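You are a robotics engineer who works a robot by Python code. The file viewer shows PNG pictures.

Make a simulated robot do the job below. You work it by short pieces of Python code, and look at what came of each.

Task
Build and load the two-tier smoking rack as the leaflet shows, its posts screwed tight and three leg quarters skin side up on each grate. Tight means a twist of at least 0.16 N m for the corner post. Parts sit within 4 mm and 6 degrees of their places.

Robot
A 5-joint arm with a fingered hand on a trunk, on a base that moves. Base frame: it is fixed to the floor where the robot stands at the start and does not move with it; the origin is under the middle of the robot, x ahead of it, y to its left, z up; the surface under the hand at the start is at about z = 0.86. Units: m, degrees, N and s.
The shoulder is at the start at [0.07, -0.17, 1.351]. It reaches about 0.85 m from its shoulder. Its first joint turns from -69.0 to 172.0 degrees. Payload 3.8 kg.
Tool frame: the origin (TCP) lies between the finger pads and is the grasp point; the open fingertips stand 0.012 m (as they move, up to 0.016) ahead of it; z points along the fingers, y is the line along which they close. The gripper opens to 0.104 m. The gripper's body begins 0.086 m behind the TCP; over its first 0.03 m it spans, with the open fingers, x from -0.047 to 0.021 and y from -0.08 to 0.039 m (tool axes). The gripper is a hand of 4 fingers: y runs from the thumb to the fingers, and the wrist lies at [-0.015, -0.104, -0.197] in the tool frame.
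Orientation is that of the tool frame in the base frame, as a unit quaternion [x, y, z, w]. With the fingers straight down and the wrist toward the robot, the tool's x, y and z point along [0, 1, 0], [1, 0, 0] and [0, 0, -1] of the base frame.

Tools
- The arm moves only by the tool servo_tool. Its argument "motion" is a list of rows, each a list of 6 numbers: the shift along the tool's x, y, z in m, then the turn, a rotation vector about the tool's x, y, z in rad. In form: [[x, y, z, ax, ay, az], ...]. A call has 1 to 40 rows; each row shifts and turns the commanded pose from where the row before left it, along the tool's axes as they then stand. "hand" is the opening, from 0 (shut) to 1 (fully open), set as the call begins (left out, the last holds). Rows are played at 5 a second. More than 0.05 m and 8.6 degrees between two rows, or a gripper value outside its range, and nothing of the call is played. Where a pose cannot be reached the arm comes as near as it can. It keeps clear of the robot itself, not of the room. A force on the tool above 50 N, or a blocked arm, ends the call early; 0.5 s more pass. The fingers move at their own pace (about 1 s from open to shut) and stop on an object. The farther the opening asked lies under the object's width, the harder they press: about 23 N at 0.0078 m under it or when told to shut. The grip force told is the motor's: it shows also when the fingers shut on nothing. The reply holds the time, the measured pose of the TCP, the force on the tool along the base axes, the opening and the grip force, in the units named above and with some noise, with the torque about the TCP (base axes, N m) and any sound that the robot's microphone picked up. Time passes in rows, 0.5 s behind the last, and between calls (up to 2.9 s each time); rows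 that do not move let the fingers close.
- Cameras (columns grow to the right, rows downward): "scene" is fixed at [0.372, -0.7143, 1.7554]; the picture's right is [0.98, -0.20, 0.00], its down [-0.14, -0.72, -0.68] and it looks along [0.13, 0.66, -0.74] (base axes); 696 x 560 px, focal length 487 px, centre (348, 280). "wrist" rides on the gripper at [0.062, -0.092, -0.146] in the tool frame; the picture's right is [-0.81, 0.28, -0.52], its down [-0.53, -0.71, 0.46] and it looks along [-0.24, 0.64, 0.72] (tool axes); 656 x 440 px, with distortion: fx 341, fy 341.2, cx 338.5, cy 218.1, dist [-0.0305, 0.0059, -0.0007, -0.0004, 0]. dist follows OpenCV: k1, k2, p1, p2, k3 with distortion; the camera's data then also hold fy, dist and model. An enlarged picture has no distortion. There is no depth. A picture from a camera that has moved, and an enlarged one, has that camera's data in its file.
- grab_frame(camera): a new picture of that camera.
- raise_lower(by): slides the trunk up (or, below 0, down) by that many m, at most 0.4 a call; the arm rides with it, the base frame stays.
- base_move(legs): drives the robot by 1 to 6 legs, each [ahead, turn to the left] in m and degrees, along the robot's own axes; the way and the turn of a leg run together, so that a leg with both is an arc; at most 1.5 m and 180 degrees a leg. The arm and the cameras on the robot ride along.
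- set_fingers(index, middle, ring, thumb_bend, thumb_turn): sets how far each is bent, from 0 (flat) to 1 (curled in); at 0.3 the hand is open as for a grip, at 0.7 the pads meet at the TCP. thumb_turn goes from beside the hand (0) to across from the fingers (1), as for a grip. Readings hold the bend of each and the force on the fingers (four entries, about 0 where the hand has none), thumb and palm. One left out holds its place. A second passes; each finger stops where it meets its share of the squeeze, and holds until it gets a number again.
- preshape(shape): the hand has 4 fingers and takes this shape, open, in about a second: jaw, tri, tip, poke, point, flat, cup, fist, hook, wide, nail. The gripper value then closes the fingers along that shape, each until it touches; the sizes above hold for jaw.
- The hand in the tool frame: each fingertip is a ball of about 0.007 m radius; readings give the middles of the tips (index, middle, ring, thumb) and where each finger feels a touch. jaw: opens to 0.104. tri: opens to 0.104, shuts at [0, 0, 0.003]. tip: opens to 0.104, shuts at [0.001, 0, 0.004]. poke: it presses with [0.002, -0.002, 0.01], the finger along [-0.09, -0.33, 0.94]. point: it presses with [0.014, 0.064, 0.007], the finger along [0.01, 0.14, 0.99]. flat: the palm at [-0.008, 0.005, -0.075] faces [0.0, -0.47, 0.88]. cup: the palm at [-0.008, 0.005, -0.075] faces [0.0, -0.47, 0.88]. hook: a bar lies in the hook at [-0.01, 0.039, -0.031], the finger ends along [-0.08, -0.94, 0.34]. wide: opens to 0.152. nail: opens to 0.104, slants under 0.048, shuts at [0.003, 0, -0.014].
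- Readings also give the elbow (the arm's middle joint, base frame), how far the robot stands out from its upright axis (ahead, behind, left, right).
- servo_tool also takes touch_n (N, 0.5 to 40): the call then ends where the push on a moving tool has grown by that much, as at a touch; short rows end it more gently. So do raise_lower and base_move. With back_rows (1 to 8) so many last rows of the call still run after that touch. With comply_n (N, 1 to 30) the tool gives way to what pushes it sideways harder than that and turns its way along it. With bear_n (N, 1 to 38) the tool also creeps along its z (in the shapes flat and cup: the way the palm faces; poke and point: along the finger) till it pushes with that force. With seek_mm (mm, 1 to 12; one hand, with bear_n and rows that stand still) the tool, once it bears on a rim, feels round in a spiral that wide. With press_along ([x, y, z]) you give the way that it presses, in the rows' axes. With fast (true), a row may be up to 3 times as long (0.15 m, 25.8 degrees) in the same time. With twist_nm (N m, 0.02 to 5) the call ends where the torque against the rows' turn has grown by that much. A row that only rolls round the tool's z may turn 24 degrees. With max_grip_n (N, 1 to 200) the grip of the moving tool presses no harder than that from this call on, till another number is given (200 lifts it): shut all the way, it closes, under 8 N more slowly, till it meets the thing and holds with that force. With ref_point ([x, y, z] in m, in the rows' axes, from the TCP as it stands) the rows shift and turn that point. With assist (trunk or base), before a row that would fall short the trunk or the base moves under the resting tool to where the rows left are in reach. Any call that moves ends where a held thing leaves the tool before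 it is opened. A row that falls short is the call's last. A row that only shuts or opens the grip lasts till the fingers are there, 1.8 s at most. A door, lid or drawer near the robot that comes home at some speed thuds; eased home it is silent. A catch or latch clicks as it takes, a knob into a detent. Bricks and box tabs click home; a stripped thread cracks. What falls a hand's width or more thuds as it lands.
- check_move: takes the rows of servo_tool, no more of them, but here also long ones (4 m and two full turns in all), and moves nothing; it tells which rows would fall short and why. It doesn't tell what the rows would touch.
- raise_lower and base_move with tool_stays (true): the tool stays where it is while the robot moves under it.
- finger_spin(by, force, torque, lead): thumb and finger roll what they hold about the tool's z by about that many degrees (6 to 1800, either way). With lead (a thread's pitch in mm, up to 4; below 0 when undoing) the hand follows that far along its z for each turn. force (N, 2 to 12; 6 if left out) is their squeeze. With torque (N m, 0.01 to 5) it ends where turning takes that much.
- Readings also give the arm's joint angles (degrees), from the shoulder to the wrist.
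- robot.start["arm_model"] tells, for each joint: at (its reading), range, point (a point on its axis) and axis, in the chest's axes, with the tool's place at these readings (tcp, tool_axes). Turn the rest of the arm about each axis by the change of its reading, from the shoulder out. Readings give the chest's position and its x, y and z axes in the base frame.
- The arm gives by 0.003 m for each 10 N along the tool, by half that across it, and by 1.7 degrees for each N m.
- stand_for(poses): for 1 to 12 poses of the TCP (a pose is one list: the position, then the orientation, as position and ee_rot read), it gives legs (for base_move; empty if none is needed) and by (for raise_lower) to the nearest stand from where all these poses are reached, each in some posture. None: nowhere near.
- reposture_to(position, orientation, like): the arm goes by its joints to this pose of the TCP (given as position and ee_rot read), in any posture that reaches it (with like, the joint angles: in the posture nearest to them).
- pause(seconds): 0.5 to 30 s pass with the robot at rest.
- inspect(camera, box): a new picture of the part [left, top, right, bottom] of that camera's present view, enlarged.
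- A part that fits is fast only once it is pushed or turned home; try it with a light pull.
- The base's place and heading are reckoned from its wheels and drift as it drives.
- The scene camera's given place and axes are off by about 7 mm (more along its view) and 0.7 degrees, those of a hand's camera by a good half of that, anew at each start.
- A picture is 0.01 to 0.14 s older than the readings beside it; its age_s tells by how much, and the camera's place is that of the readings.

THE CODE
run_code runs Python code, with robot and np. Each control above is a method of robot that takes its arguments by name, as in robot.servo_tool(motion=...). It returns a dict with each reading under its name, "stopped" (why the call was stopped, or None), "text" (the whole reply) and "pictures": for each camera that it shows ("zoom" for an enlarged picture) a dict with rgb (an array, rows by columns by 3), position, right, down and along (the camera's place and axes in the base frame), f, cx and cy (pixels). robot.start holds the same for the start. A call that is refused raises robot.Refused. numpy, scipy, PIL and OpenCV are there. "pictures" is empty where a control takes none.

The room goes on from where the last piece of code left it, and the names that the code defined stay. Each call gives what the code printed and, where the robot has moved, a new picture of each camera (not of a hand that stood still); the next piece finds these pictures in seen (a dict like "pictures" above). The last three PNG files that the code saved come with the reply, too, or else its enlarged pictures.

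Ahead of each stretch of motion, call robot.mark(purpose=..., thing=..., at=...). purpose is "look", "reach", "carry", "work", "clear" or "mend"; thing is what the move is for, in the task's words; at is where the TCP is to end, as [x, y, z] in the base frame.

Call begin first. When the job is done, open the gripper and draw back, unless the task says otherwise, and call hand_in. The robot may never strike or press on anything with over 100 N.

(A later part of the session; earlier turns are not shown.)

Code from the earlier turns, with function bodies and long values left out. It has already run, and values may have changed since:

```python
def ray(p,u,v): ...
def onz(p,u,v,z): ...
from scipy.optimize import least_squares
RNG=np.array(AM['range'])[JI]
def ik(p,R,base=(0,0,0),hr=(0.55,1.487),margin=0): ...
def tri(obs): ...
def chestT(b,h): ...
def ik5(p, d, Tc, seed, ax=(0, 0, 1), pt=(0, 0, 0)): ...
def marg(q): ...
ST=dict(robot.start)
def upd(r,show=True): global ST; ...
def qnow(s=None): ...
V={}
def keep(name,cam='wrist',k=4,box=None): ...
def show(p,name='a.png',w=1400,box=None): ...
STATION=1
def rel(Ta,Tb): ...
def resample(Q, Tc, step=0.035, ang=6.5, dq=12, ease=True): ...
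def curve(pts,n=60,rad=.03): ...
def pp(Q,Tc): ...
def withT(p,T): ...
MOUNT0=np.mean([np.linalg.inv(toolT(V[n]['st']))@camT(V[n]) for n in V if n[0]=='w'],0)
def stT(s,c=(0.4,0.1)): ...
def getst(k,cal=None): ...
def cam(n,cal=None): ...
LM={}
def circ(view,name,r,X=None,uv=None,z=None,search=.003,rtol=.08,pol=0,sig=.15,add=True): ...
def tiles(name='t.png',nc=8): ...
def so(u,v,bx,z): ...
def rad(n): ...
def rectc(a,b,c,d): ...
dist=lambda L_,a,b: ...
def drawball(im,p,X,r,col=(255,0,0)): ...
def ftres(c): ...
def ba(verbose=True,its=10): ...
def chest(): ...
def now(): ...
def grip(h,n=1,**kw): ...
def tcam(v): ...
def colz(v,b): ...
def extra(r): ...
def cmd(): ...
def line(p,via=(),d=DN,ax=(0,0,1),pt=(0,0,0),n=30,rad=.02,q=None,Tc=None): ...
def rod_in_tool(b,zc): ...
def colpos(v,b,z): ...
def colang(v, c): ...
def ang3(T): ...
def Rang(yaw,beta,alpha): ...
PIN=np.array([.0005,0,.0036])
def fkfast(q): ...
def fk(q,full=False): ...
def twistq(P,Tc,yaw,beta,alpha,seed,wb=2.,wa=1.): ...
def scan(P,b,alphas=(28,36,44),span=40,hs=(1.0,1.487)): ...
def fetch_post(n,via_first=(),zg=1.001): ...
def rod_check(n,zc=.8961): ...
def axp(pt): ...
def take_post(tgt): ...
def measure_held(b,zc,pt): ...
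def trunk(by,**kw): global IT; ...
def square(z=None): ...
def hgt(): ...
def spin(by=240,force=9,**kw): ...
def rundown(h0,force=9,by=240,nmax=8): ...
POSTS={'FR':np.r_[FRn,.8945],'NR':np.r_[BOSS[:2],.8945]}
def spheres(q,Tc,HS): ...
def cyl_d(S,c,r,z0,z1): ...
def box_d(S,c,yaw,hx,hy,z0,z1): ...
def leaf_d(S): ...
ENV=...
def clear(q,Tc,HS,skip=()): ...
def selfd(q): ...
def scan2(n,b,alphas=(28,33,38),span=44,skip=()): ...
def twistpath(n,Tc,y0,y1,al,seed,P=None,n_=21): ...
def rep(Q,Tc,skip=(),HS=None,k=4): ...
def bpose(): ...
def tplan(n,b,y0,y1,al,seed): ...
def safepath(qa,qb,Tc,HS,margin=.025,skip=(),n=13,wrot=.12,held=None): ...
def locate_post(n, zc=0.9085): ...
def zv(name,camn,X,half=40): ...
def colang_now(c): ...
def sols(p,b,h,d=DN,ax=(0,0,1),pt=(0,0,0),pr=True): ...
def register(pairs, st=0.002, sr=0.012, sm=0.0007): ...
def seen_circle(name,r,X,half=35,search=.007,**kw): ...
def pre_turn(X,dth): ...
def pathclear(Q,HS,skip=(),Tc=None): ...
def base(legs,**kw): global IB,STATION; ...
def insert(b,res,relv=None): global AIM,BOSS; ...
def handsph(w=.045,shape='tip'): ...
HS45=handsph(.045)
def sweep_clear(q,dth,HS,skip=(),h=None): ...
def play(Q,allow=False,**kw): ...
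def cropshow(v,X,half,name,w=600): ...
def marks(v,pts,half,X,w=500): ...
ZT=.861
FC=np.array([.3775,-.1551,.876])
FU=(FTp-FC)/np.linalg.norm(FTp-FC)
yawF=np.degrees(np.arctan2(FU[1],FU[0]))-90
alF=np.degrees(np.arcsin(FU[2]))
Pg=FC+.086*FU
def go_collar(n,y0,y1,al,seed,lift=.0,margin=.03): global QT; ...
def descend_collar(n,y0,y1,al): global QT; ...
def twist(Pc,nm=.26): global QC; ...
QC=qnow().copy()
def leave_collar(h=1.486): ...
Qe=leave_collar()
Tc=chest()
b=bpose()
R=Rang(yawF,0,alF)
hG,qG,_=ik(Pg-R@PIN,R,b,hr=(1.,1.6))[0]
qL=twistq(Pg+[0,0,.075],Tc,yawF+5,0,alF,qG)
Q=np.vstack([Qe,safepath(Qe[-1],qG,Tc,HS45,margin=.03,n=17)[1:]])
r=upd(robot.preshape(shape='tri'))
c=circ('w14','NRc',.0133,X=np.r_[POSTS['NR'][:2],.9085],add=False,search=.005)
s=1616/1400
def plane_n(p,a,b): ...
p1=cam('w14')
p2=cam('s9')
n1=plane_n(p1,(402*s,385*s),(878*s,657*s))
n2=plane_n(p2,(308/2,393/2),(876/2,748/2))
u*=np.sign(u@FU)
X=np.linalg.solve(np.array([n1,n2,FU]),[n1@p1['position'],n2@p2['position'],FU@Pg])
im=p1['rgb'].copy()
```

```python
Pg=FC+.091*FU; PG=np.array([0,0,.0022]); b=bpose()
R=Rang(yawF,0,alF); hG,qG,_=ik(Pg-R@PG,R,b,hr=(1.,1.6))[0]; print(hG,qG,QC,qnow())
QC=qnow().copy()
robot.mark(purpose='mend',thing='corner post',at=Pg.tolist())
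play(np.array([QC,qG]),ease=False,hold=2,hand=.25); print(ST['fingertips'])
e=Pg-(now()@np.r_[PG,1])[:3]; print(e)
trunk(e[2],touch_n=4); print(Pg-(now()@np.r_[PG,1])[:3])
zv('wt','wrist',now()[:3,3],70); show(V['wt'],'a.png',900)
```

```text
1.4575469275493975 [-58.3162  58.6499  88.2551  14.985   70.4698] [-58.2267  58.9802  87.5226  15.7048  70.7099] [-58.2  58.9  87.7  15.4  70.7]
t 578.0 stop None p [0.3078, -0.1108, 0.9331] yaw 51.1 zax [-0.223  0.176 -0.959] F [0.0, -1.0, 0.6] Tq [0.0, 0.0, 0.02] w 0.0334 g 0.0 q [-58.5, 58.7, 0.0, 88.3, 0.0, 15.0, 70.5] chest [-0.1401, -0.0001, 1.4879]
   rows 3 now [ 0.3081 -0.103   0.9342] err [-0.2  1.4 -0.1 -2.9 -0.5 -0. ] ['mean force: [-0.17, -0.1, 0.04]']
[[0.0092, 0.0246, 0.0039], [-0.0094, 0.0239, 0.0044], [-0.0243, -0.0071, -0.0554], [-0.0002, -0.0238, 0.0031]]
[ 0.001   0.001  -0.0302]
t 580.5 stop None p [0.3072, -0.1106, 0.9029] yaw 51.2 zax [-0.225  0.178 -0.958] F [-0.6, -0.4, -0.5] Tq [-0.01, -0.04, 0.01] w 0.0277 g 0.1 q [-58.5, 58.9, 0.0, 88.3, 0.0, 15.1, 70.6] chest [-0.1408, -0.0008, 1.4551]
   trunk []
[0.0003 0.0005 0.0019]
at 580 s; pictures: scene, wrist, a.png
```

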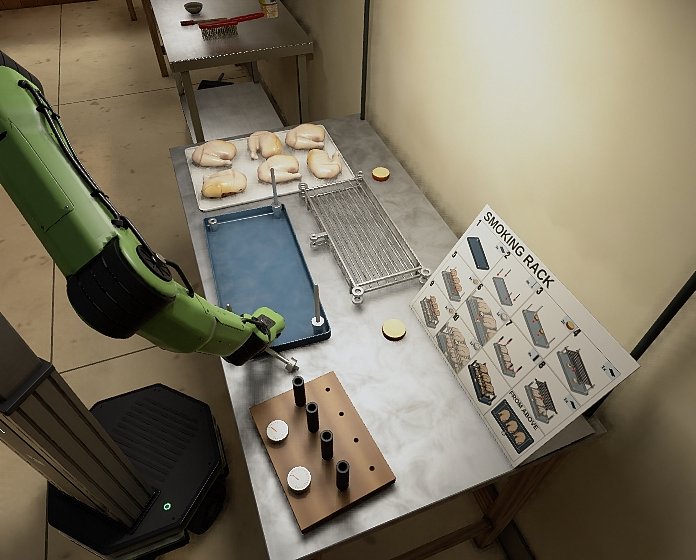

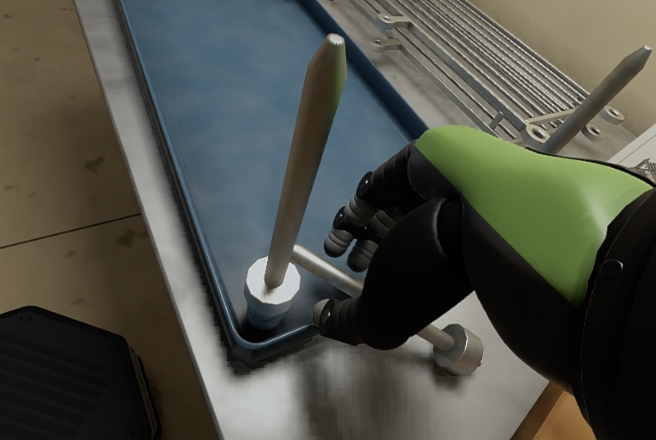

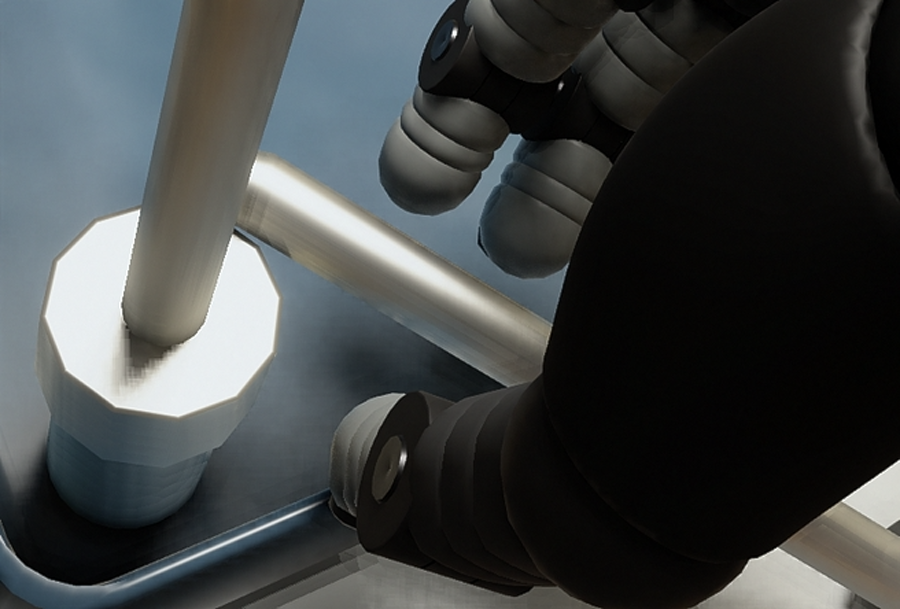

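```python
grip(0,2,max_grip_n=14)
zv('wt','wrist',now()[:3,3],70); show(V['wt'],'a.png',900)
```

```text
t 582.1 stop None p [0.3073, -0.1099, 0.9014] yaw 51.2 zax [-0.225  0.184 -0.957] F [-0.3, 0.4, -0.3] Tq [0.02, -0.01, -0.02] w 0.0079 g 14.0 q [-58.3, 58.5, 0.0, 88.0, 0.0, 15.6, 70.4] chest [-0.1407, -0.0007, 1.4553]
    [5.2, 5.7, 0.1, 0.1, 10.8, 0.1] [[0.0102, 0.0095, 0.0023], [-0.0092, 0.009, 0.0024], [-0.0251, -0.0068, -0.0582], [0.0, -0.0106, 0.002]] ['mean force: [0.26, 0.5, 0.22]', 'touch: [[0.0087, 0.0032, 0.0027], [-0.0095, 0.0041, 0.0023], -, [0.0004, -0.0053, 0.0008]]']
at 582 s; pictures: scene, wrist, a.png
```

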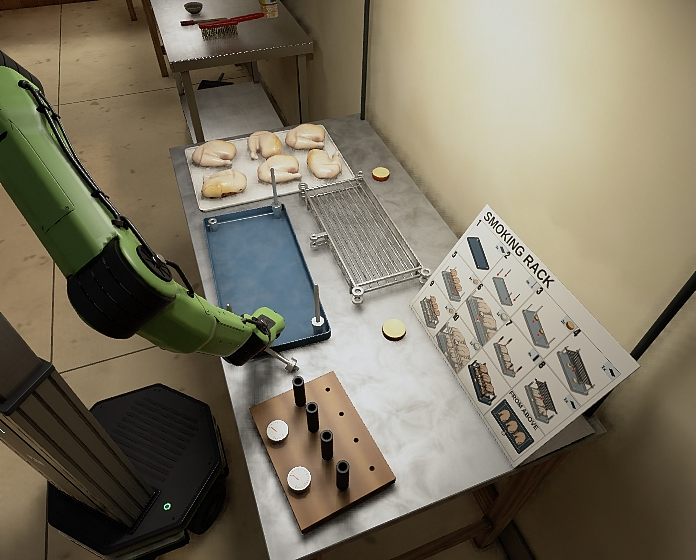

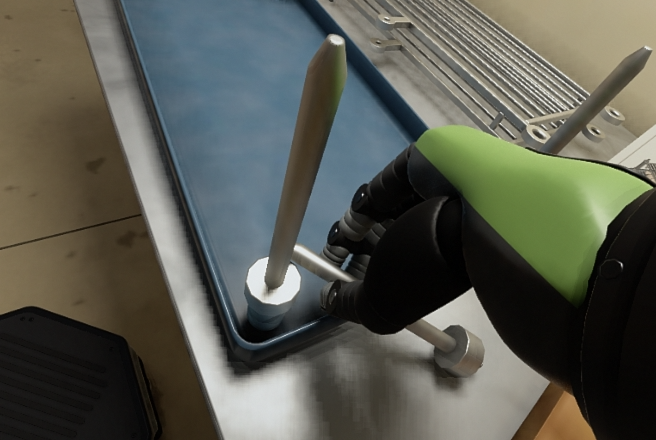

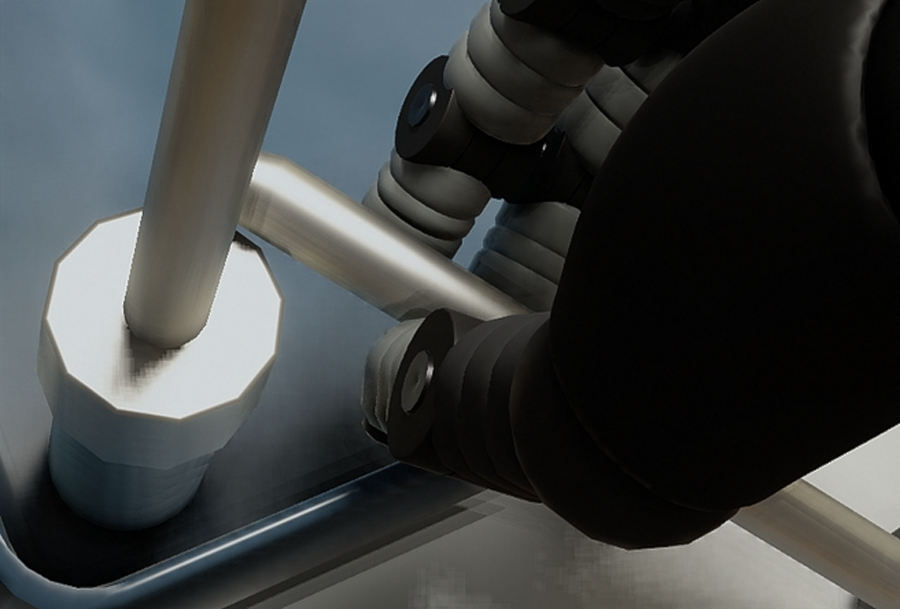

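```python
ENV.pop('fallen',None); UP=np.array([0,0,1.])
PC_=np.array([-.084,-.0005,.002])   # collar top centre in the tool
HELDX=np.array([[-.091,0,.002,.016],[-.104,0,.002,.005],[-.06,0,.002,.005],[-.03,0,.002,.005],[.032,0,.002,.005]])
HSX=np.vstack([handsph(.008,'jaw'),HELDX]); Tc=chest(); b=bpose()
qN,e=ik5(np.r_[LM['NL'][:2],.945],UP,Tc,np.array([-22.,-5,106,6,85]),ax=(1,0,0),pt=PC_); print(qN,e,clear(qN,Tc,HSX))
qN2,e=ik5(np.r_[LM['NL'][:2],.912],UP,Tc,qN,ax=(1,0,0),pt=PC_); print(qN2,e,ang3(Tc@fk(qN)),ang3(Tc@fk(qN2)))
# first stretch: collar rises a little while the tip end comes up
C0=(cmd()@np.r_[PC_,1])[:3]; Q1=[QC]
for s in np.linspace(0,1,10)[1:]:
    P=C0+np.array([-.005,.012,.028])*s; al=alF+30*s
    def f(q):
        T=Tc@fk(q); y,be,a=ang3(T); return np.r_[(T[:3,:3]@PC_+T[:3,3]-P)*5e3,(a-al)*2,be*2,(y-yawF)*.3,np.maximum(0,RNG[:,0]+4-q)*10]
    Q1.append(least_squares(f,Q1[-1],method='lm').x)
Q1=np.array(Q1); rep(Q1,Tc,HS=HSX,k=3,skip=('table','tray'))
Q2=safepath(Q1[-1],qN,Tc,HSX,margin=.03,n=17); rep(Q2,Tc,HS=HSX,k=4)
```

```text
[-19.0767  -3.4354  92.0481  17.0425  86.7419] 3.568639920557542e-16 (0.031, 'tray')
[-16.522   -2.8837  82.8734  23.6505  87.2238] 2.352536499418284e-16 (np.float64(1.0055418304906838), np.float64(6.657112270956207e-15), np.float64(90.0)) (np.float64(1.3088081634225657), np.float64(-1.810020725764451e-14), np.float64(90.00000000000001))
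   [-58.  59.  88.  15.  70.] [ 0.309 -0.102  0.902] [52.2 -0.1 16.5] 8 (0.0072, 'pNR')
   [-59.  62.  83.  28.  80.] [ 0.312 -0.101  0.924] [51.4  0.  26.5] 7 (0.011, 'pNR')
   [-58.  63.  78.  39.  89.] [ 0.319 -0.1    0.946] [48.5  0.  36.5] 8 (0.0194, 'pNR')
   [-55.  61.  71.  50.  98.] [ 0.327 -0.099  0.966] [44.2  0.1 46.4] 11 (0.0303, 'pNR')
   path clearance (0.0208, 'tray') margin 6
   [-55.  61.  71.  50.  98.] [ 0.327 -0.099  0.966] [44.2  0.1 46.4] 11 (0.0208, 'tray')
   [-55.  61.  65.  60.  97.] [ 0.323 -0.128  0.979] [46.6  1.1 48.7] 11 (0.0271, 'pNR')
   [-57.  60.  62.  68.  95.] [ 0.303 -0.149  0.989] [48.6  2.9 51.9] 9 (0.0305, 'pNR')
   [-58.  56.  64.  73.  91.] [ 0.26  -0.152  0.994] [49.2  6.  56.3] 8 (0.0328, 'pNR')
   [-60.  49.  69.  73.  87.] [ 0.206 -0.134  0.996] [47.2 10.8 61.5] 6 (0.0253, 'tray')
   [-60.  41.  77.  71.  82.] [ 0.159 -0.092  1.002] [41.9 16.3 66.7] 6 (0.0383, 'pNR')
   [-58.  33.  85.  66.  79.] [ 0.134 -0.033  1.011] [34.3 21.  71.8] 8 (0.0465, 'pNR')
   [-53.  25.  91.  59.  79.] [0.136 0.031 1.02 ] [25.8 23.4 77. ] 13 (0.0605, 'tray')
   [-46.  19.  93.  52.  80.] [0.156 0.095 1.025] [18.  22.7 81.9] 20 (0.0457, 'tray')
   [-38.  14.  93.  44.  83.] [0.183 0.155 1.027] [11.6 19.4 86. ] 28 (0.0349, 'tray')
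   [-31.   9.  92.  36.  85.] [0.207 0.21  1.027] [ 6.9 14.2 88.7] 32 (0.0318, 'tray')
   [-25.   3.  92.  28.  86.] [0.221 0.26  1.026] [ 3.6  8.1 89.9] 26 (0.0294, 'tray')
   [-20.  -2.  92.  19.  87.] [0.224 0.307 1.028] [ 1.4  1.7 90. ] 21 (0.03, 'tray')
at 582 s; pictures: none, as the robot has not moved
```

```python
def safepath(qa,qb,Tc,HS,margin=.025,skip=(),n=13,wrot=.12,via=None,cost=None):
    s=np.linspace(0,1,n)[:,None]; envs=[f for k,f in ENV.items() if k not in skip]
    def mk(x,s=s): x=x.reshape(3,5); return qa+(qb-qa)*s+np.sin(np.pi*s)*x[0]+np.sin(2*np.pi*s)*x[1]+np.sin(3*np.pi*s)*x[2]
    def dists(q): S=spheres(q,Tc,HS); return np.array([f(S).min() for f in envs])
    da,db=dists(qa),dists(qb)
    def f(x):
        Q=mk(x); Ts=[Tc@fk(q) for q in Q]; r=[]
        for i in range(n-1):
            d=rel(Ts[i],Ts[i+1]); r+=list(d[:3])+list(wrot*d[3:])+list((Q[i+1]-Q[i])*.0015)
        for i in range(1,n-1):
            r+=list(.02*(np.maximum(0,RNG[:,0]+4-Q[i])+np.maximum(0,Q[i]-RNG[:,1]+4)))
            mg=np.minimum(margin,np.minimum(da+.12*s[i,0],db+.12*(1-s[i,0]))); r+=list(6*np.maximum(0,mg-dists(Q[i])))
            if cost: r+=list(np.atleast_1d(cost(Ts[i],s[i,0])))
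        return np.array(r)
    x0=np.zeros(15)
    if via is not None: x0[:5]=via-(qa+qb)/2
    x=least_squares(f,x0,x_scale=10.,max_nfev=20).x
    Q=mk(x,np.linspace(0,1,50)[:,None]); print('   path clearance',pathclear(Q,HS,skip,Tc),'margin',round(min(marg(q) for q in Q))); return Q
def f(q):
    T=Tc@fk(q); y,be,a=ang3(T); return np.r_[(T[:3,:3]@PC_+T[:3,3]-[.38,.07,1.03])*5e3,(a-75)*1,be*1,np.maximum(0,RNG[:,0]+4-q)*10]
qv=least_squares(f,(Q1[-1]+qN)/2,method='lm').x; print(qv,ang3(Tc@fk(qv)),clear(qv,Tc,HSX))
Q2=safepath(Q1[-1],qN,Tc,HSX,margin=.03,n=17,via=qv,cost=lambda T,s:2*max(0,.29-.07*max(0,(s-.6)/.4)-T[0,3])); rep(Q2,Tc,HS=HSX,k=4)
```

```text
[-36.9465  67.6758  83.3172  51.9847 129.9207] (np.float64(45.31904927699455), np.float64(1.901974151256292e-15), np.float64(75.0)) (0.065, 'pFR')
   path clearance (0.0149, 'tray') margin 10
   [-55.  61.  71.  50.  98.] [ 0.327 -0.099  0.966] [44.2  0.1 46.4] 11 (0.0208, 'tray')
   [-56.  68.  75.  56.  99.] [ 0.324 -0.065  1.01 ] [54.5  2.1 50.8] 10 (0.0256, 'pFR')
   [-56.  74.  80.  59. 101.] [ 0.314 -0.034  1.041] [61.6  3.2 54.3] 10 (0.042, 'pFR')
   [-54.  76.  85.  55. 103.] [0.304 0.001 1.057] [63.5  3.7 56.1] 12 (0.0623, 'pFR')
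   [-51.  74.  91.  47. 106.] [0.298 0.039 1.059] [59.6  4.4 56.8] 15 (0.0717, 'pFR')
   [-47.  68.  97.  36. 107.] [0.295 0.079 1.058] [51.6  5.6 57.8] 19 (0.0751, 'tray')
   [-43.  60. 102.  26. 107.] [0.292 0.117 1.058] [41.8  7.1 60.6] 23 (0.0574, 'pNR')
   [-39.  50. 105.  18. 106.] [0.287 0.15  1.06 ] [32.5  8.3 65.2] 27 (0.0364, 'pNR')
   [-35.  39. 107.  15. 102.] [0.28  0.179 1.062] [24.5  9.2 70.8] 31 (0.032, 'pNR')
   [-32.  29. 106.  14.  98.] [0.271 0.206 1.06 ] [17.6  9.5 76.6] 34 (0.0489, 'pNR')
   [-28.  18. 103.  15.  94.] [0.261 0.233 1.054] [11.3  8.6 81.8] 38 (0.0578, 'tray')
   [-24.   8.  98.  16.  91.] [0.249 0.266 1.042] [ 5.9  5.9 85.9] 31 (0.0451, 'tray')
   [-20.  -1.  93.  17.  87.] [0.23  0.306 1.031] [ 1.8  1.3 89.2] 22 (0.033, 'tray')
at 582 s; pictures: none, as the robot has not moved
```

```python
robot.mark(purpose='mend',thing='corner post',at=(Tc@fk(qN))[:3,3].tolist())
play(Q1,step=.012,ang=4,hand=0,max_grip_n=20); print(ST['finger forces'],ST['fingertips'])
def held_x(save='a.png'):
    T=now(); zv('wt','wrist',(T@[-.035,0,0,1])[:3],110); p=tcam('wt'); im=p['rgb'].copy()
    for t in np.linspace(0,.121,9): drawball(im,p,PC_+[t,0,0],.005)
    show(im,save,1100)
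held_x()
```

```text
t 584.1 stop stopped in row 8: the held thing left the tool; the commanded pose is now the measured one p [0.3188, -0.1075, 0.9506] yaw 46.9 zax [-0.451  0.422 -0.786] F [-0.9, 1.2, 0.8] Tq [-0.04, -0.03, -0.01] w 0.0 g 15.5 q [-57.3, 62.4, 0.0, 76.9, 0.0, 41.0, 90.3] chest [-0.141, -0.0004, 1.4553]
   rows 9 now [ 0.319  -0.0983  0.9497] err [  4.7   5.  -16.8 -43.8 143.4  50.5] ['stopped in row 8: the held thing left the tool; the commanded pose is now the measured one']
Traceback (most recent call last):
  File "code88", line 3, in <module>
    play(Q1,step=.012,ang=4,hand=0,max_grip_n=20); print(ST['finger forces'],ST['fingertips'])
    ~~~~^^^^^^^^^^^^^^^^^^^^^^^^^^^^^^^^^^^^^^^^^
  File "code74", line 5, in play
    if r['stopped'] and not allow and 'touch_n' not in kw and 'twist_nm' not in kw: raise RuntimeError(r['stopped'])
                                                                                    ^^^^^^^^^^^^^^^^^^^^^^^^^^^^^^^^
RuntimeError: stopped in row 8: the held thing left the tool; the commanded pose is now the measured one
at 584 s; pictures: scene, wrist
```

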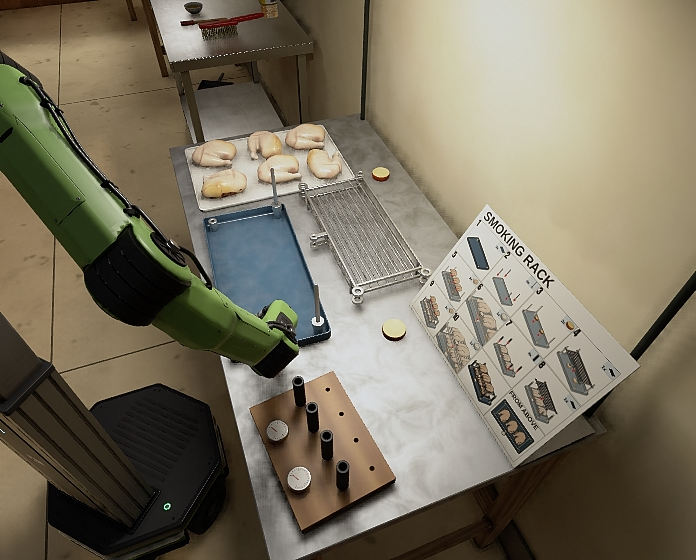

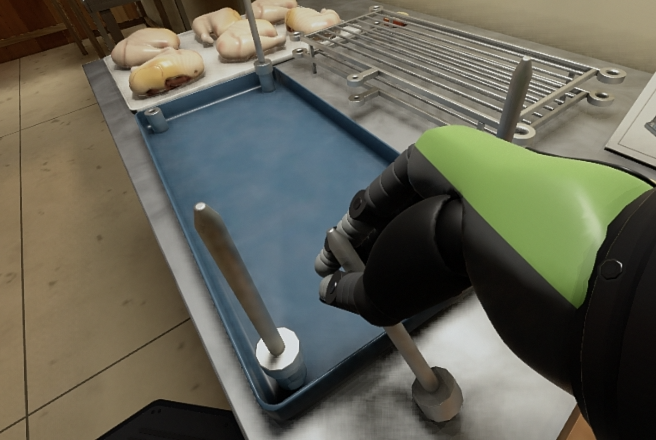

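```python
QC=qnow().copy(); print(ST['text'])
keep('w15',k=4,box=(220,160,520,440)); V['w15']=withT(V['w15'],np.linalg.inv(stT(getst(STATION)))@now()@MOUNT0); show(V['w15'],'a.png',1296)
zv('s11','scene',np.array([.34,-.13,.92])); show(V['s11'],'b.png',1000)
```

```text
clock: 584.1
position: [0.3188, -0.1075, 0.9506]
ee_rot: [0.347, 0.879, 0.12, -0.304]
force: [-0.9, 1.2, 0.8]
wrist_torque: [-0.04, -0.03, -0.01]
width: 0.0
grasp_force: 15.5
shape: tri
bend: [0.7, 0.71, 0.95, 0.69, 1.0]
finger forces: [0.3, 0.0, 0.1, 0.1, 0.2, 0.0]
fingertips: [[0.01, 0.0039, 0.0043], [-0.0092, 0.0034, 0.002], [-0.0255, -0.0065, -0.0549], [0.0009, -0.0087, 0.0024]]
joint angles: [-57.3, 62.4, 0.0, 76.9, 0.0, 41.0, 90.3]
elbow: [0.2132, -0.3148, 1.3482]
joints allow a turn about the tool's z of: [0.0, 0.0]
trunk travel left (down, up): [-0.909, 0.031]
robot x, y, heading: [-0.1388, -0.0027, 54.2]
stands out: [0.272, 0.272, 0.309, 0.614]
chest position: [-0.141, -0.0004, 1.4553]
chest axes: [[0.5876, 0.8091, -0.0001], [-0.8091, 0.5876, 0.0], [0.0, 0.0001, 1.0]]
stopped in row 8: the held thing left the tool; the commanded pose is now the measured one
at 584 s; pictures: a.png, b.png
```

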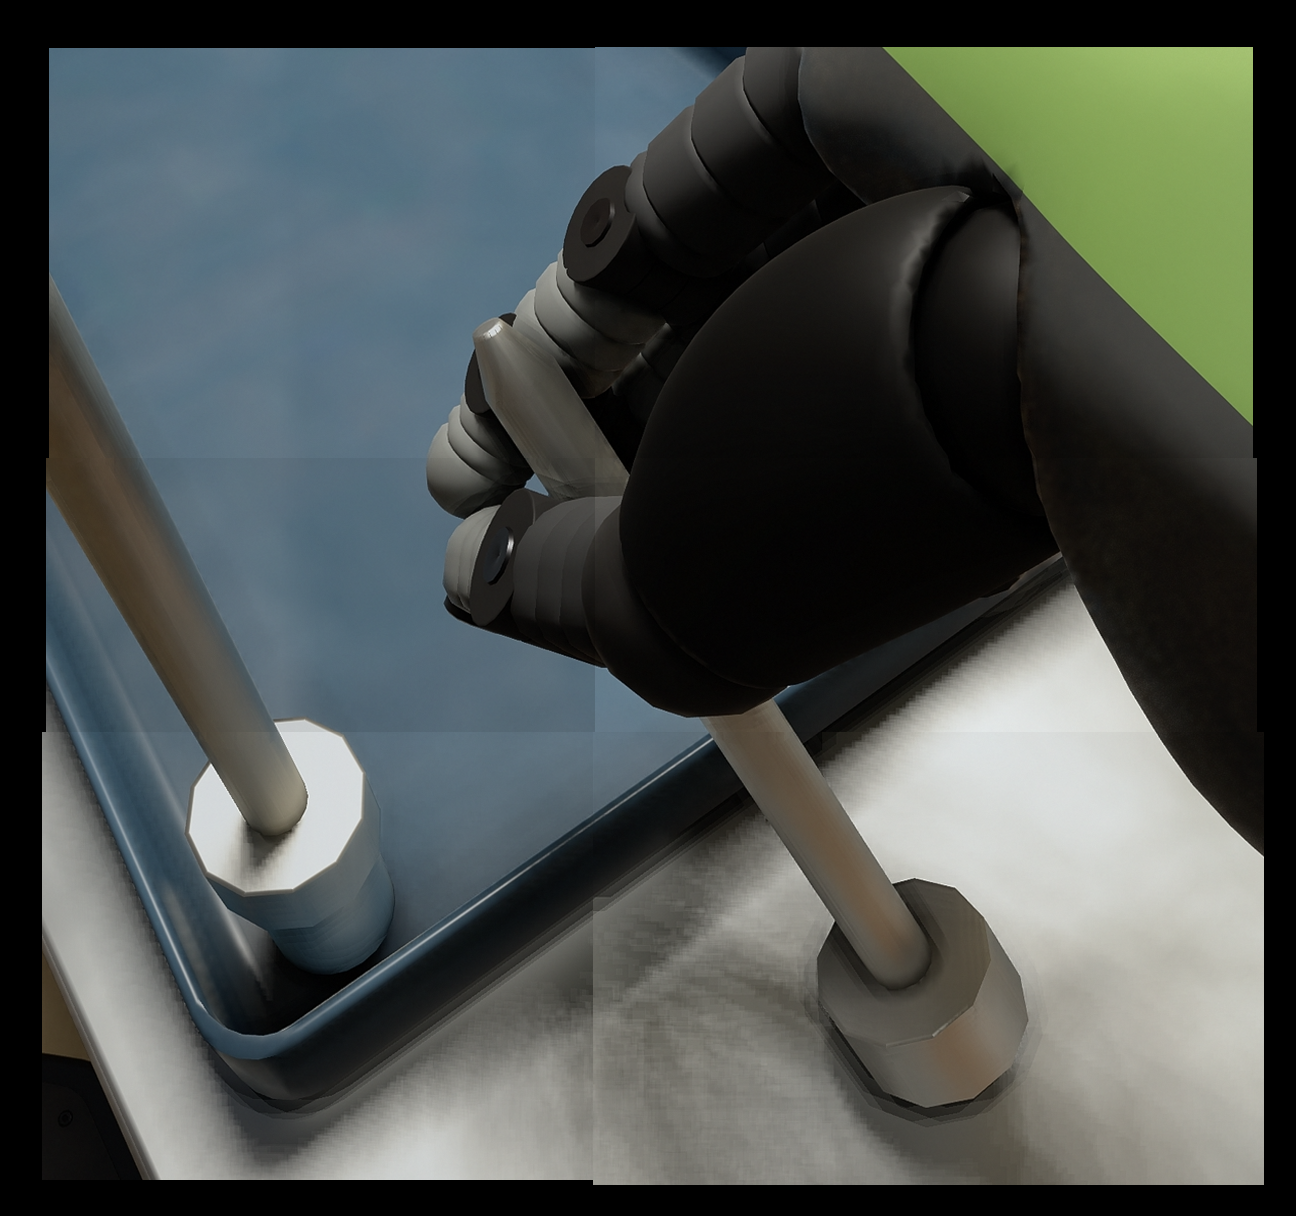

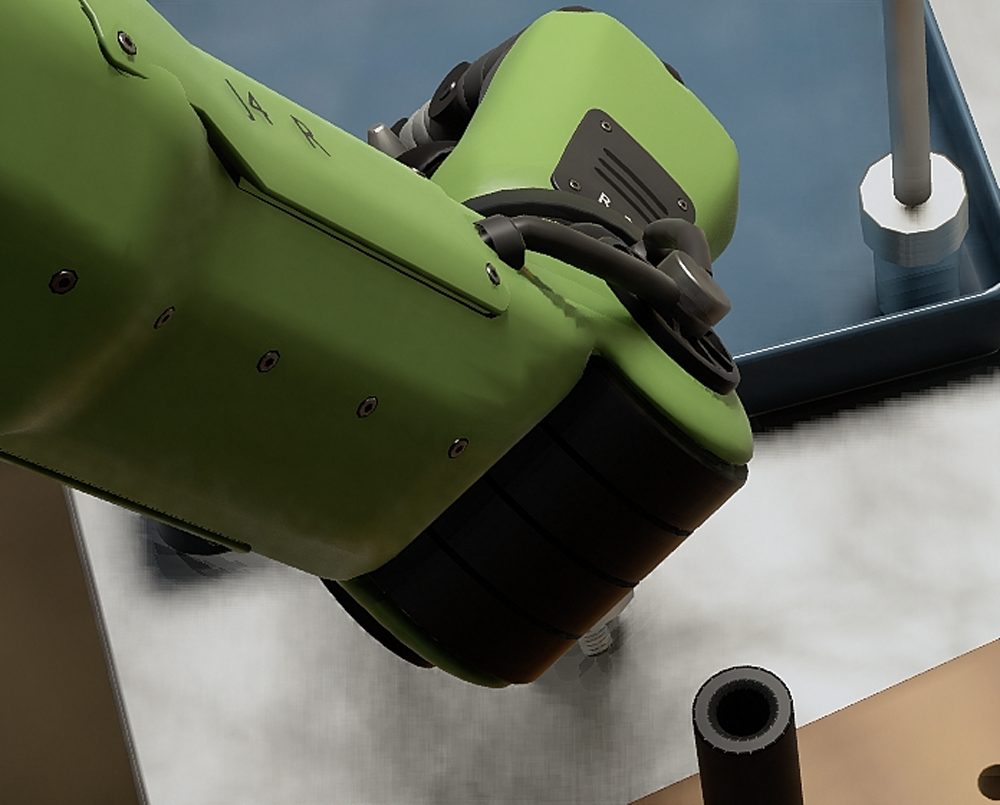

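```python
p=cam('w15'); T=now(); Ti=np.linalg.inv(T)
for zc in(.882,.885,.888):
    Cc=onz(p,901,955,zc); d=ray(p,489,328); o=p['position']; bq=d@(o-Cc); cq=(o-Cc)@(o-Cc)-.121**2; tp=o+d*(-bq-np.sqrt(bq*bq-cq)); u=(tp-Cc)/.121
    print(zc,Cc,tp,'slope %.1f heading %.1f'%(np.degrees(np.arcsin(u[2])),np.degrees(np.arctan2(u[1],u[0]))),'tool',(Ti@np.r_[Cc,1])[:3],(Ti@np.r_[tp,1])[:3])
print('scene tip',tri([(p,489,328),(cam('s11'),374*.696,129*.696)]))
b=bpose(); HC=handsph(.04)
for Cc in([.395,-.169,.8755],):
  for th in(55,45,35,25,15):
    for al in(-20,-28,-36):
        R=Rang(52,0,al)
        for h,q,m in ik(np.array(Cc)-R@PIN,R,(b[0],b[1],th),hr=(1.,1.55)): print(th,al,round(h,3),q.round(0),round(m),clear(q,chestT((b[0],b[1],th),h),HC,('table',)))
```

```text
0.882 [ 0.3481 -0.1522  0.882 ] [ 0.3195 -0.0936  0.9839] slope 57.4 heading 116.0 tool [-0.0871 -0.0208  0.0176] [ 0.0233  0.004  -0.0252]
0.885 [ 0.3473 -0.1528  0.885 ] [ 0.3182 -0.0978  0.9888] slope 59.0 heading 117.8 tool [-0.0851 -0.0218  0.0154] [ 0.0249 -0.     -0.0301]
0.888 [ 0.3464 -0.1534  0.888 ] [ 0.3169 -0.1017  0.9933] slope 60.5 heading 119.7 tool [-0.0831 -0.0228  0.0132] [ 0.0264 -0.0038 -0.0347]
scene tip (array([ 0.32  , -0.0916,  0.9824]), [0.00047188518449736976, 0.0004718851844973751])
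45 -20 1.459 [-40.  49.  88. -13.  30.] 26 (0.0182, 'tray')
35 -20 1.338 [-48.  76. 112. -27.  50.] 18 (0.0182, 'tray')
35 -28 1.357 [-40.  60. 111. -33.  28.] 26 (0.0134, 'tray')
25 -20 1.25 [-48. 103. 122. -30.  70.] 18 (0.0182, 'tray')
25 -28 1.229 [-46. 101. 128. -42.  63.] 16 (0.0134, 'tray')
25 -36 1.201 [-42.  98. 134. -52.  55.] 10 (0.0082, 'tray')
15 -20 1.163 [-42. 130. 126. -25.  90.] 17 (0.0182, 'tray')
15 -28 1.148 [-42. 132. 131. -37.  87.] 13 (0.0134, 'tray')
15 -36 1.127 [-41. 135. 136. -47.  85.] 8 (0.0082, 'tray')
at 584 s; pictures: none, as the robot has not moved
```

```python
def softq(P,pt,Tc,yaw,beta,alpha,seed,w=(1,2,1)):
    def f(q):
        T=Tc@fk(q); y,be,a=ang3(T)
        return np.r_[(T[:3,:3]@pt+T[:3,3]-P)*2e4,((y-yaw+180)%360-180)*w[0],(be-beta)*w[1],(a-alpha)*w[2],10*np.maximum(0,RNG[:,0]+3-q),10*np.maximum(0,q-RNG[:,1]+3)]
    return least_squares(f,seed,method='lm').x
Tc=chest(); Vt=np.array([0,-.001,-.016]); V0=(cmd()@np.r_[Vt,1])[:3]; y0,b0,a0=ang3(cmd()); print(V0,y0,b0,a0)
P=curve([V0,[.316,-.082,.942],[.321,-.097,.930],[.324,-.105,.921]],25,.01); Q=[QC]
for s,x in zip(np.linspace(0,1,25)[1:],P[1:]): Q.append(softq(x,Vt,Tc,y0+(38-y0)*s,0,a0+(16-a0)*s,Q[-1]))
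Q=np.array(Q); rep(Q,Tc,HS=handsph(.0,'jaw'),k=4)
```

```text
[ 0.3257 -0.1057  0.9623] 48.02182521778413 0.16287452010868844 38.14441685705011
   [-57.  62.  77.  41.  90.] [ 0.319 -0.098  0.95 ] [48.   0.2 38.1] 9 (0.027, 'pNR')
   [-58.  62.  80.  36.  89.] [ 0.316 -0.091  0.943] [47.8 -0.2 35.9] 8 (0.0241, 'pNR')
   [-58.  62.  83.  31.  87.] [ 0.314 -0.085  0.937] [47.4 -0.4 33.4] 8 (0.0201, 'pNR')
   [-57.  61.  85.  26.  86.] [ 0.312 -0.08   0.928] [46.6 -0.6 30.4] 9 (0.0169, 'pNR')
   [-57.  60.  86.  23.  84.] [ 0.314 -0.086  0.92 ] [46.  -0.9 27.6] 9 (0.0103, 'tray')
   [-57.  60.  86.  20.  82.] [ 0.317 -0.093  0.914] [45.5 -1.4 25. ] 9 (0.0047, 'tray')
   [-57.  59.  86.  17.  81.] [ 0.32  -0.1    0.906] [44.8 -1.9 22.1] 9 (-0.0007, 'tray')
at 584 s; pictures: none, as the robot has not moved
```

```python
robot.mark(purpose='mend',thing='corner post',at=(Tc@fk(Q[-3]))[:3,3].tolist())
play(Q[:-2],step=.008,ang=3,touch_n=5,free=True)
keep('w15',k=3,box=(220,160,560,440)); V['w15']=withT(V['w15'],np.linalg.inv(stT(getst(STATION)))@now()@MOUNT0); show(V['w15'],'a.png',1092)
```

```text
t 587.1 stop None p [0.3165, -0.1065, 0.9125] yaw 44.2 zax [-0.298  0.261 -0.918] F [0.1, 0.2, 0.6] Tq [0.0, 0.02, -0.02] w 0.0 g 10.9 q [-57.7, 59.9, 0.0, 85.9, 0.0, 18.4, 81.5] chest [-0.1408, -0.0007, 1.4553]
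   rows 9 now [ 0.3184 -0.0979  0.9101] err [ 0.4  1.   0.3 -5.8  5.   1.8] ['touch: [[0.0111, 0.0113, -0.0238], -, -, [-0.0002, -0.0025, -0.0196]]']
at 587 s; pictures: scene, wrist, a.png
```

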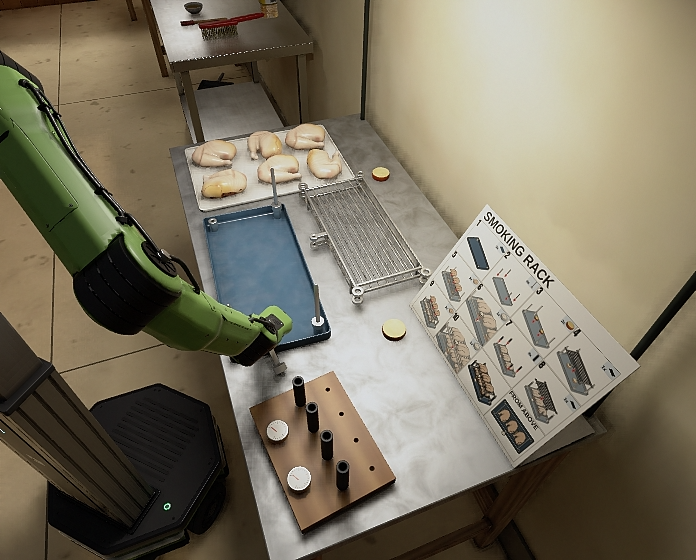

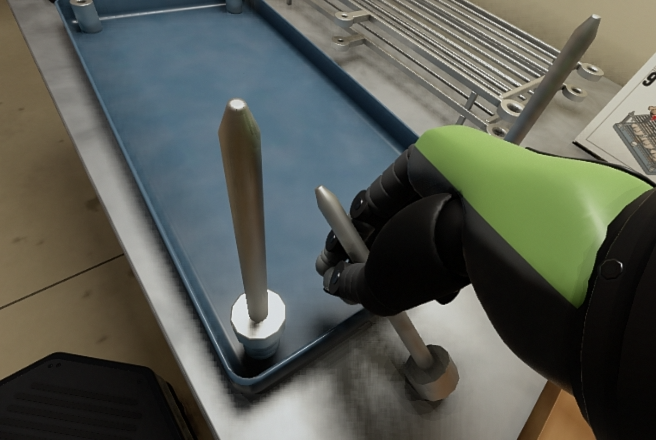

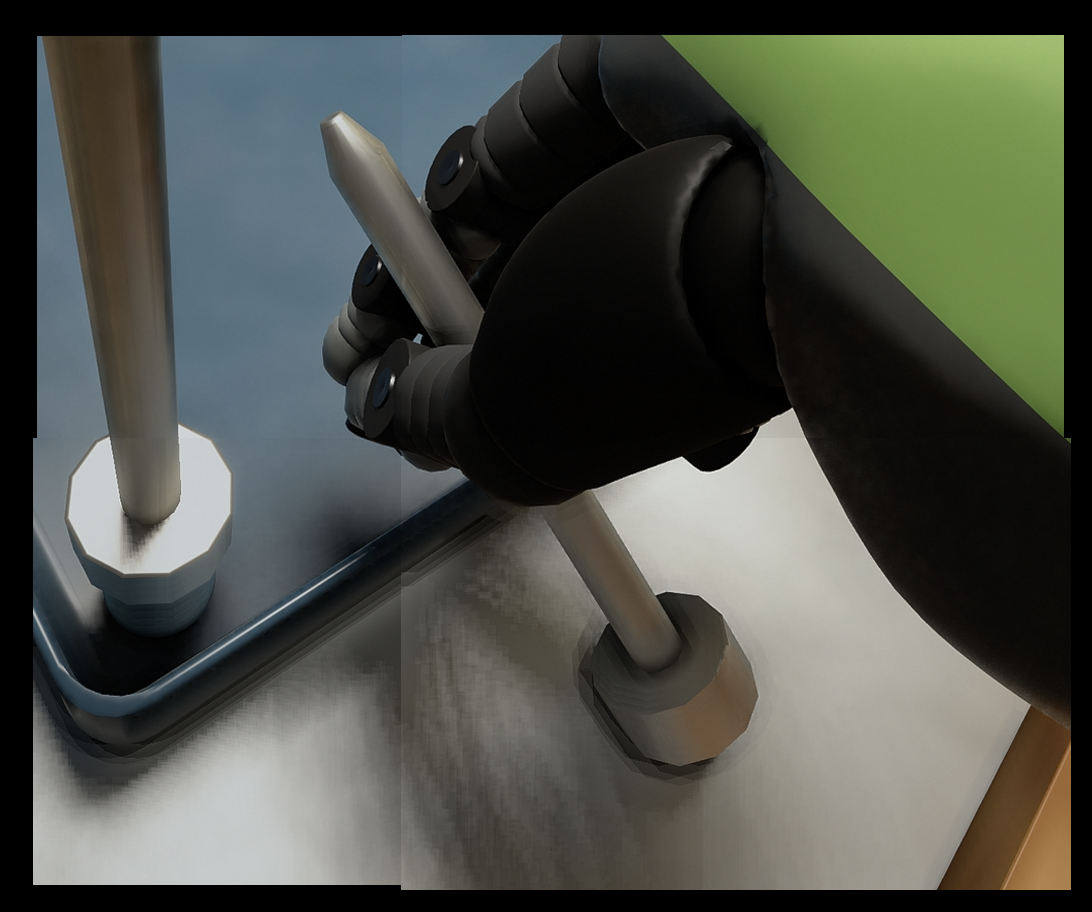

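```python
def post_pose(v,cuv,tuv,zs=(.880,.882)):
    p=cam(v); Ti=np.linalg.inv(now())
    for zc in zs:
        Cc=onz(p,*cuv,zc); d=ray(p,*tuv); o=p['position']; bq=d@(o-Cc); cq=(o-Cc)@(o-Cc)-.121**2; tp=o+d*(-bq-np.sqrt(bq*bq-cq)); u=(tp-Cc)/.121
        print(zc,Cc,tp,'slope %.1f heading %.1f'%(np.degrees(np.arcsin(u[2])),np.degrees(np.arctan2(u[1],u[0]))),'tool',(Ti@np.r_[Cc,1])[:3],(Ti@np.r_[tp,1])[:3])
post_pose('w15',(658,647),(331,118)); print(ST['finger forces'],ST['fingertips'])
zv('s11','scene',np.array([.34,-.13,.90])); show(V['s11'],'b.png',1000)
```

```text
0.88 [ 0.3499 -0.1538  0.88  ] [ 0.3098 -0.0766  0.9641] slope 44.0 heading 117.5 tool [-0.0688 -0.0167  0.0038] [ 0.0408  0.0074 -0.0415]
0.882 [ 0.3489 -0.1539  0.882 ] [ 0.3076 -0.0801  0.9685] slope 45.6 heading 119.2 tool [-0.0675 -0.0175  0.0022] [ 0.0417  0.0032 -0.0457]
[0.8, 0.0, 0.1, 0.0, 0.8, 0.0] [[0.0096, 0.0065, 0.0052], [-0.009, -0.0017, 0.0017], [-0.0253, -0.0042, -0.0652], [0.002, -0.001, 0.0015]]
at 587 s; pictures: b.png
```

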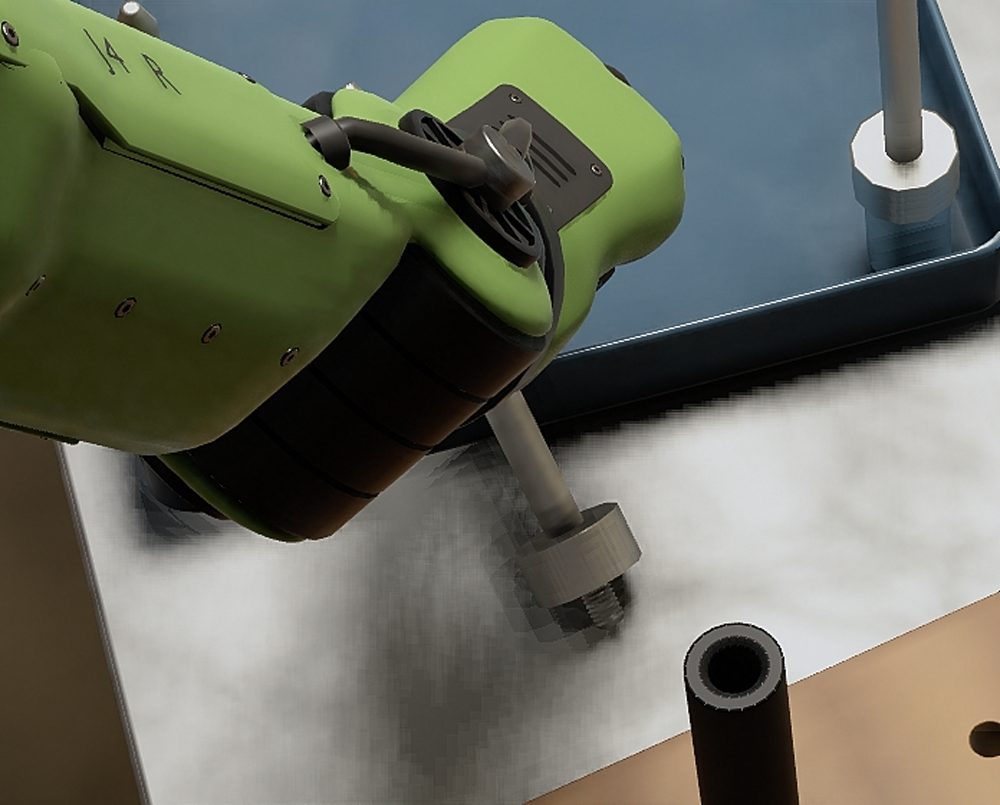

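```python
TC=np.mean([LM[n] for n in POSTS],0); TY=np.degrees(np.arctan2(*(LM['FR']-LM['NR'])[[1,0]])); print(TC,TY)
def tray_d(S):
    out=box_d(S,TC,TY,.1085,.2315,ZT,.889)
    cs,sn=np.cos(np.radians(TY)),np.sin(np.radians(TY)); dx,dy=S[:,0]-TC[0],S[:,1]-TC[1]; a=.1055-np.abs(dx*cs+dy*sn); b_=.2285-np.abs(-dx*sn+dy*cs); m=np.minimum(a,b_)
    ins=np.minimum(np.hypot(m,np.maximum(0,S[:,2]-.889)),S[:,2]-.865)-S[:,3]
    return np.where(m>0,ins,out)
ENV['tray']=tray_d
for n in('NR','FR','FL'): ENV['c'+n]=(lambda n:lambda S:cyl_d(S,POSTS[n],.0138,.86,.909))(n)
ENV['board']=lambda S:box_d(S,(.409,-.337),16.5,.09,.125,ZT,.883)
def trihand(w):
    S=handsph(w,'tip'); y=w/2+.007; S[0,0]=.009
    return np.vstack([S,[[-.009,y,.003,.008],[-.011,y+.012,-.018,.011]]])
HT0=trihand(0); Tc=chest(); Vt=np.array([0,0,-.023]); V0=(cmd()@np.r_[Vt,1])[:3]; y0,b0,a0=ang3(cmd()); C0=np.array([.350,-.154,.879])
for hd in(117,113,109):
    Ve=C0+.088*np.array([np.cos(np.radians(hd))*.935,np.sin(np.radians(hd))*.935,.355])
    P=curve([V0,(V0+Ve)/2+[0,.004,.006],Ve],20,.02); Q=[QC]
    for s,x in zip(np.linspace(0,1,20)[1:],P[1:]): Q.append(softq(x,Vt,Tc,y0,0,a0,Q[-1]))
    Q=np.array(Q); print(hd,Ve); rep(Q,Tc,HS=HT0,k=6)
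    for th in(55,48,42,36):
      for al in(-14,-22):
        R=Rang(hd-90,0,al)
        for h,q,m in ik(C0+[.003,-.006,-.003]-R@PIN,R,(b[0],b[1],th),hr=(1.,1.5)): print('      ',th,al,round(h,3),q.round(0),round(m),clear(q,chestT((b[0],b[1],th),h),HC,('table',)))
```

```text
[0.3357 0.1223 0.8946] 6.893054728414968
117 [ 0.3126 -0.0807  0.9102]
   [-58.  60.  86.  19.  82.] [ 0.319 -0.097  0.91 ] [45.3 -1.7 23.5] 8 (0.0104, 'tray')
   [-56.  58.  87.  18.  79.] [ 0.315 -0.087  0.907] [45.1  0.  23.3] 10 (0.0139, 'cNR')
   [-55.  55.  88.  14.  78.] [ 0.311 -0.079  0.9  ] [43.4  0.5 22. ] 11 (0.006, 'cNR')
   [-53.  52.  89.  10.  75.] [ 0.308 -0.075  0.89 ] [41.4  1.2 20.6] 13 (0.0009, 'cNR')
       36 -14 1.333 [-48.  71. 123. -50.  69.] 18 (0.0168, 'pNR')
       36 -14 1.481 [-28.  34.  93. -33.  29.] 38 (0.0168, 'pNR')
113 [ 0.3179 -0.0783  0.9102]
   [-58.  60.  86.  19.  82.] [ 0.319 -0.097  0.91 ] [45.3 -1.7 23.5] 8 (0.0104, 'tray')
   [-56.  58.  87.  17.  79.] [ 0.317 -0.086  0.907] [44.9  0.1 23.2] 10 (0.0153, 'cNR')
   [-55.  55.  88.  13.  78.] [ 0.315 -0.078  0.9  ] [43.1  0.6 21.7] 11 (0.0093, 'cNR')
   [-53.  52.  89.  10.  75.] [ 0.313 -0.073  0.89 ] [40.9  1.4 20.3] 13 (0.0062, 'cNR')
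       36 -14 1.317 [-51.  77. 126. -55.  79.] 15 (0.0108, 'pNR')
       36 -14 1.415 [-34.  44. 108. -46.  42.] 32 (0.0108, 'pNR')
       36 -22 1.277 [-56.  92. 133. -68.  90.] 10 (0.0007, 'pNR')
       36 -22 1.31 [-41.  63. 128. -67.  57.] 16 (0.0008, 'pNR')
109 [ 0.3232 -0.0762  0.9102]
   [-58.  60.  86.  19.  82.] [ 0.319 -0.097  0.91 ] [45.3 -1.7 23.5] 8 (0.0104, 'tray')
   [-56.  58.  86.  17.  80.] [ 0.318 -0.086  0.907] [44.8  0.1 23. ] 10 (0.0167, 'cNR')
   [-54.  56.  88.  13.  78.] [ 0.318 -0.077  0.9  ] [42.7  0.7 21.5] 12 (0.0126, 'cNR')
   [-52.  52.  88.   9.  76.] [ 0.319 -0.071  0.89 ] [40.4  1.6 20. ] 14 (0.009, 'pNR')
       36 -14 1.303 [-55.  86. 128. -59.  92.] 11 (0.0055, 'pNR')
       36 -14 1.39 [-35.  47. 113. -53.  49.] 31 (0.0055, 'pNR')
       36 -22 1.314 [-38.  58. 128. -71.  55.] 16 (-0.005, 'pNR')
at 587 s; pictures: none, as the robot has not moved
```

```python
Ve=np.array([.3185,-.0775,.916]); P=curve([V0,(V0+Ve)/2+[0,.004,.005],Ve],20,.02); Q=[QC]
for s,x in zip(np.linspace(0,1,20)[1:],P[1:]): Q.append(softq(x,Vt,Tc,y0,0,a0,Q[-1]))
Q=np.array(Q); print(clear(Q[-1],Tc,trihand(.018)))
play(Q,step=.008,ang=3,touch_n=4)
zv('wt','wrist',(now()@[-.02,0,0,1])[:3],120); show(V['wt'],'a.png',900)
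```

```text
(-0.0008, 'cNR')
t 589.5 stop None p [0.3139, -0.0812, 0.8959] yaw 40.3 zax [-0.216  0.279 -0.936] F [-0.6, -0.3, 0.1] Tq [0.0, 0.02, -0.01] w 0.0 g 11.3 q [-53.5, 53.6, 0.0, 89.0, 0.0, 10.3, 76.5] chest [-0.1409, -0.0008, 1.4554]
   rows 6 now [ 0.3139 -0.0726  0.8947] err [ 1.2  0.6  0.7 -2.6  0.1 -0.2] ['touch: [[0.0122, 0.0099, -0.0226], -, -, [-0.0009, -0.0023, -0.0205]]']
at 590 s; pictures: scene, wrist, a.png
```

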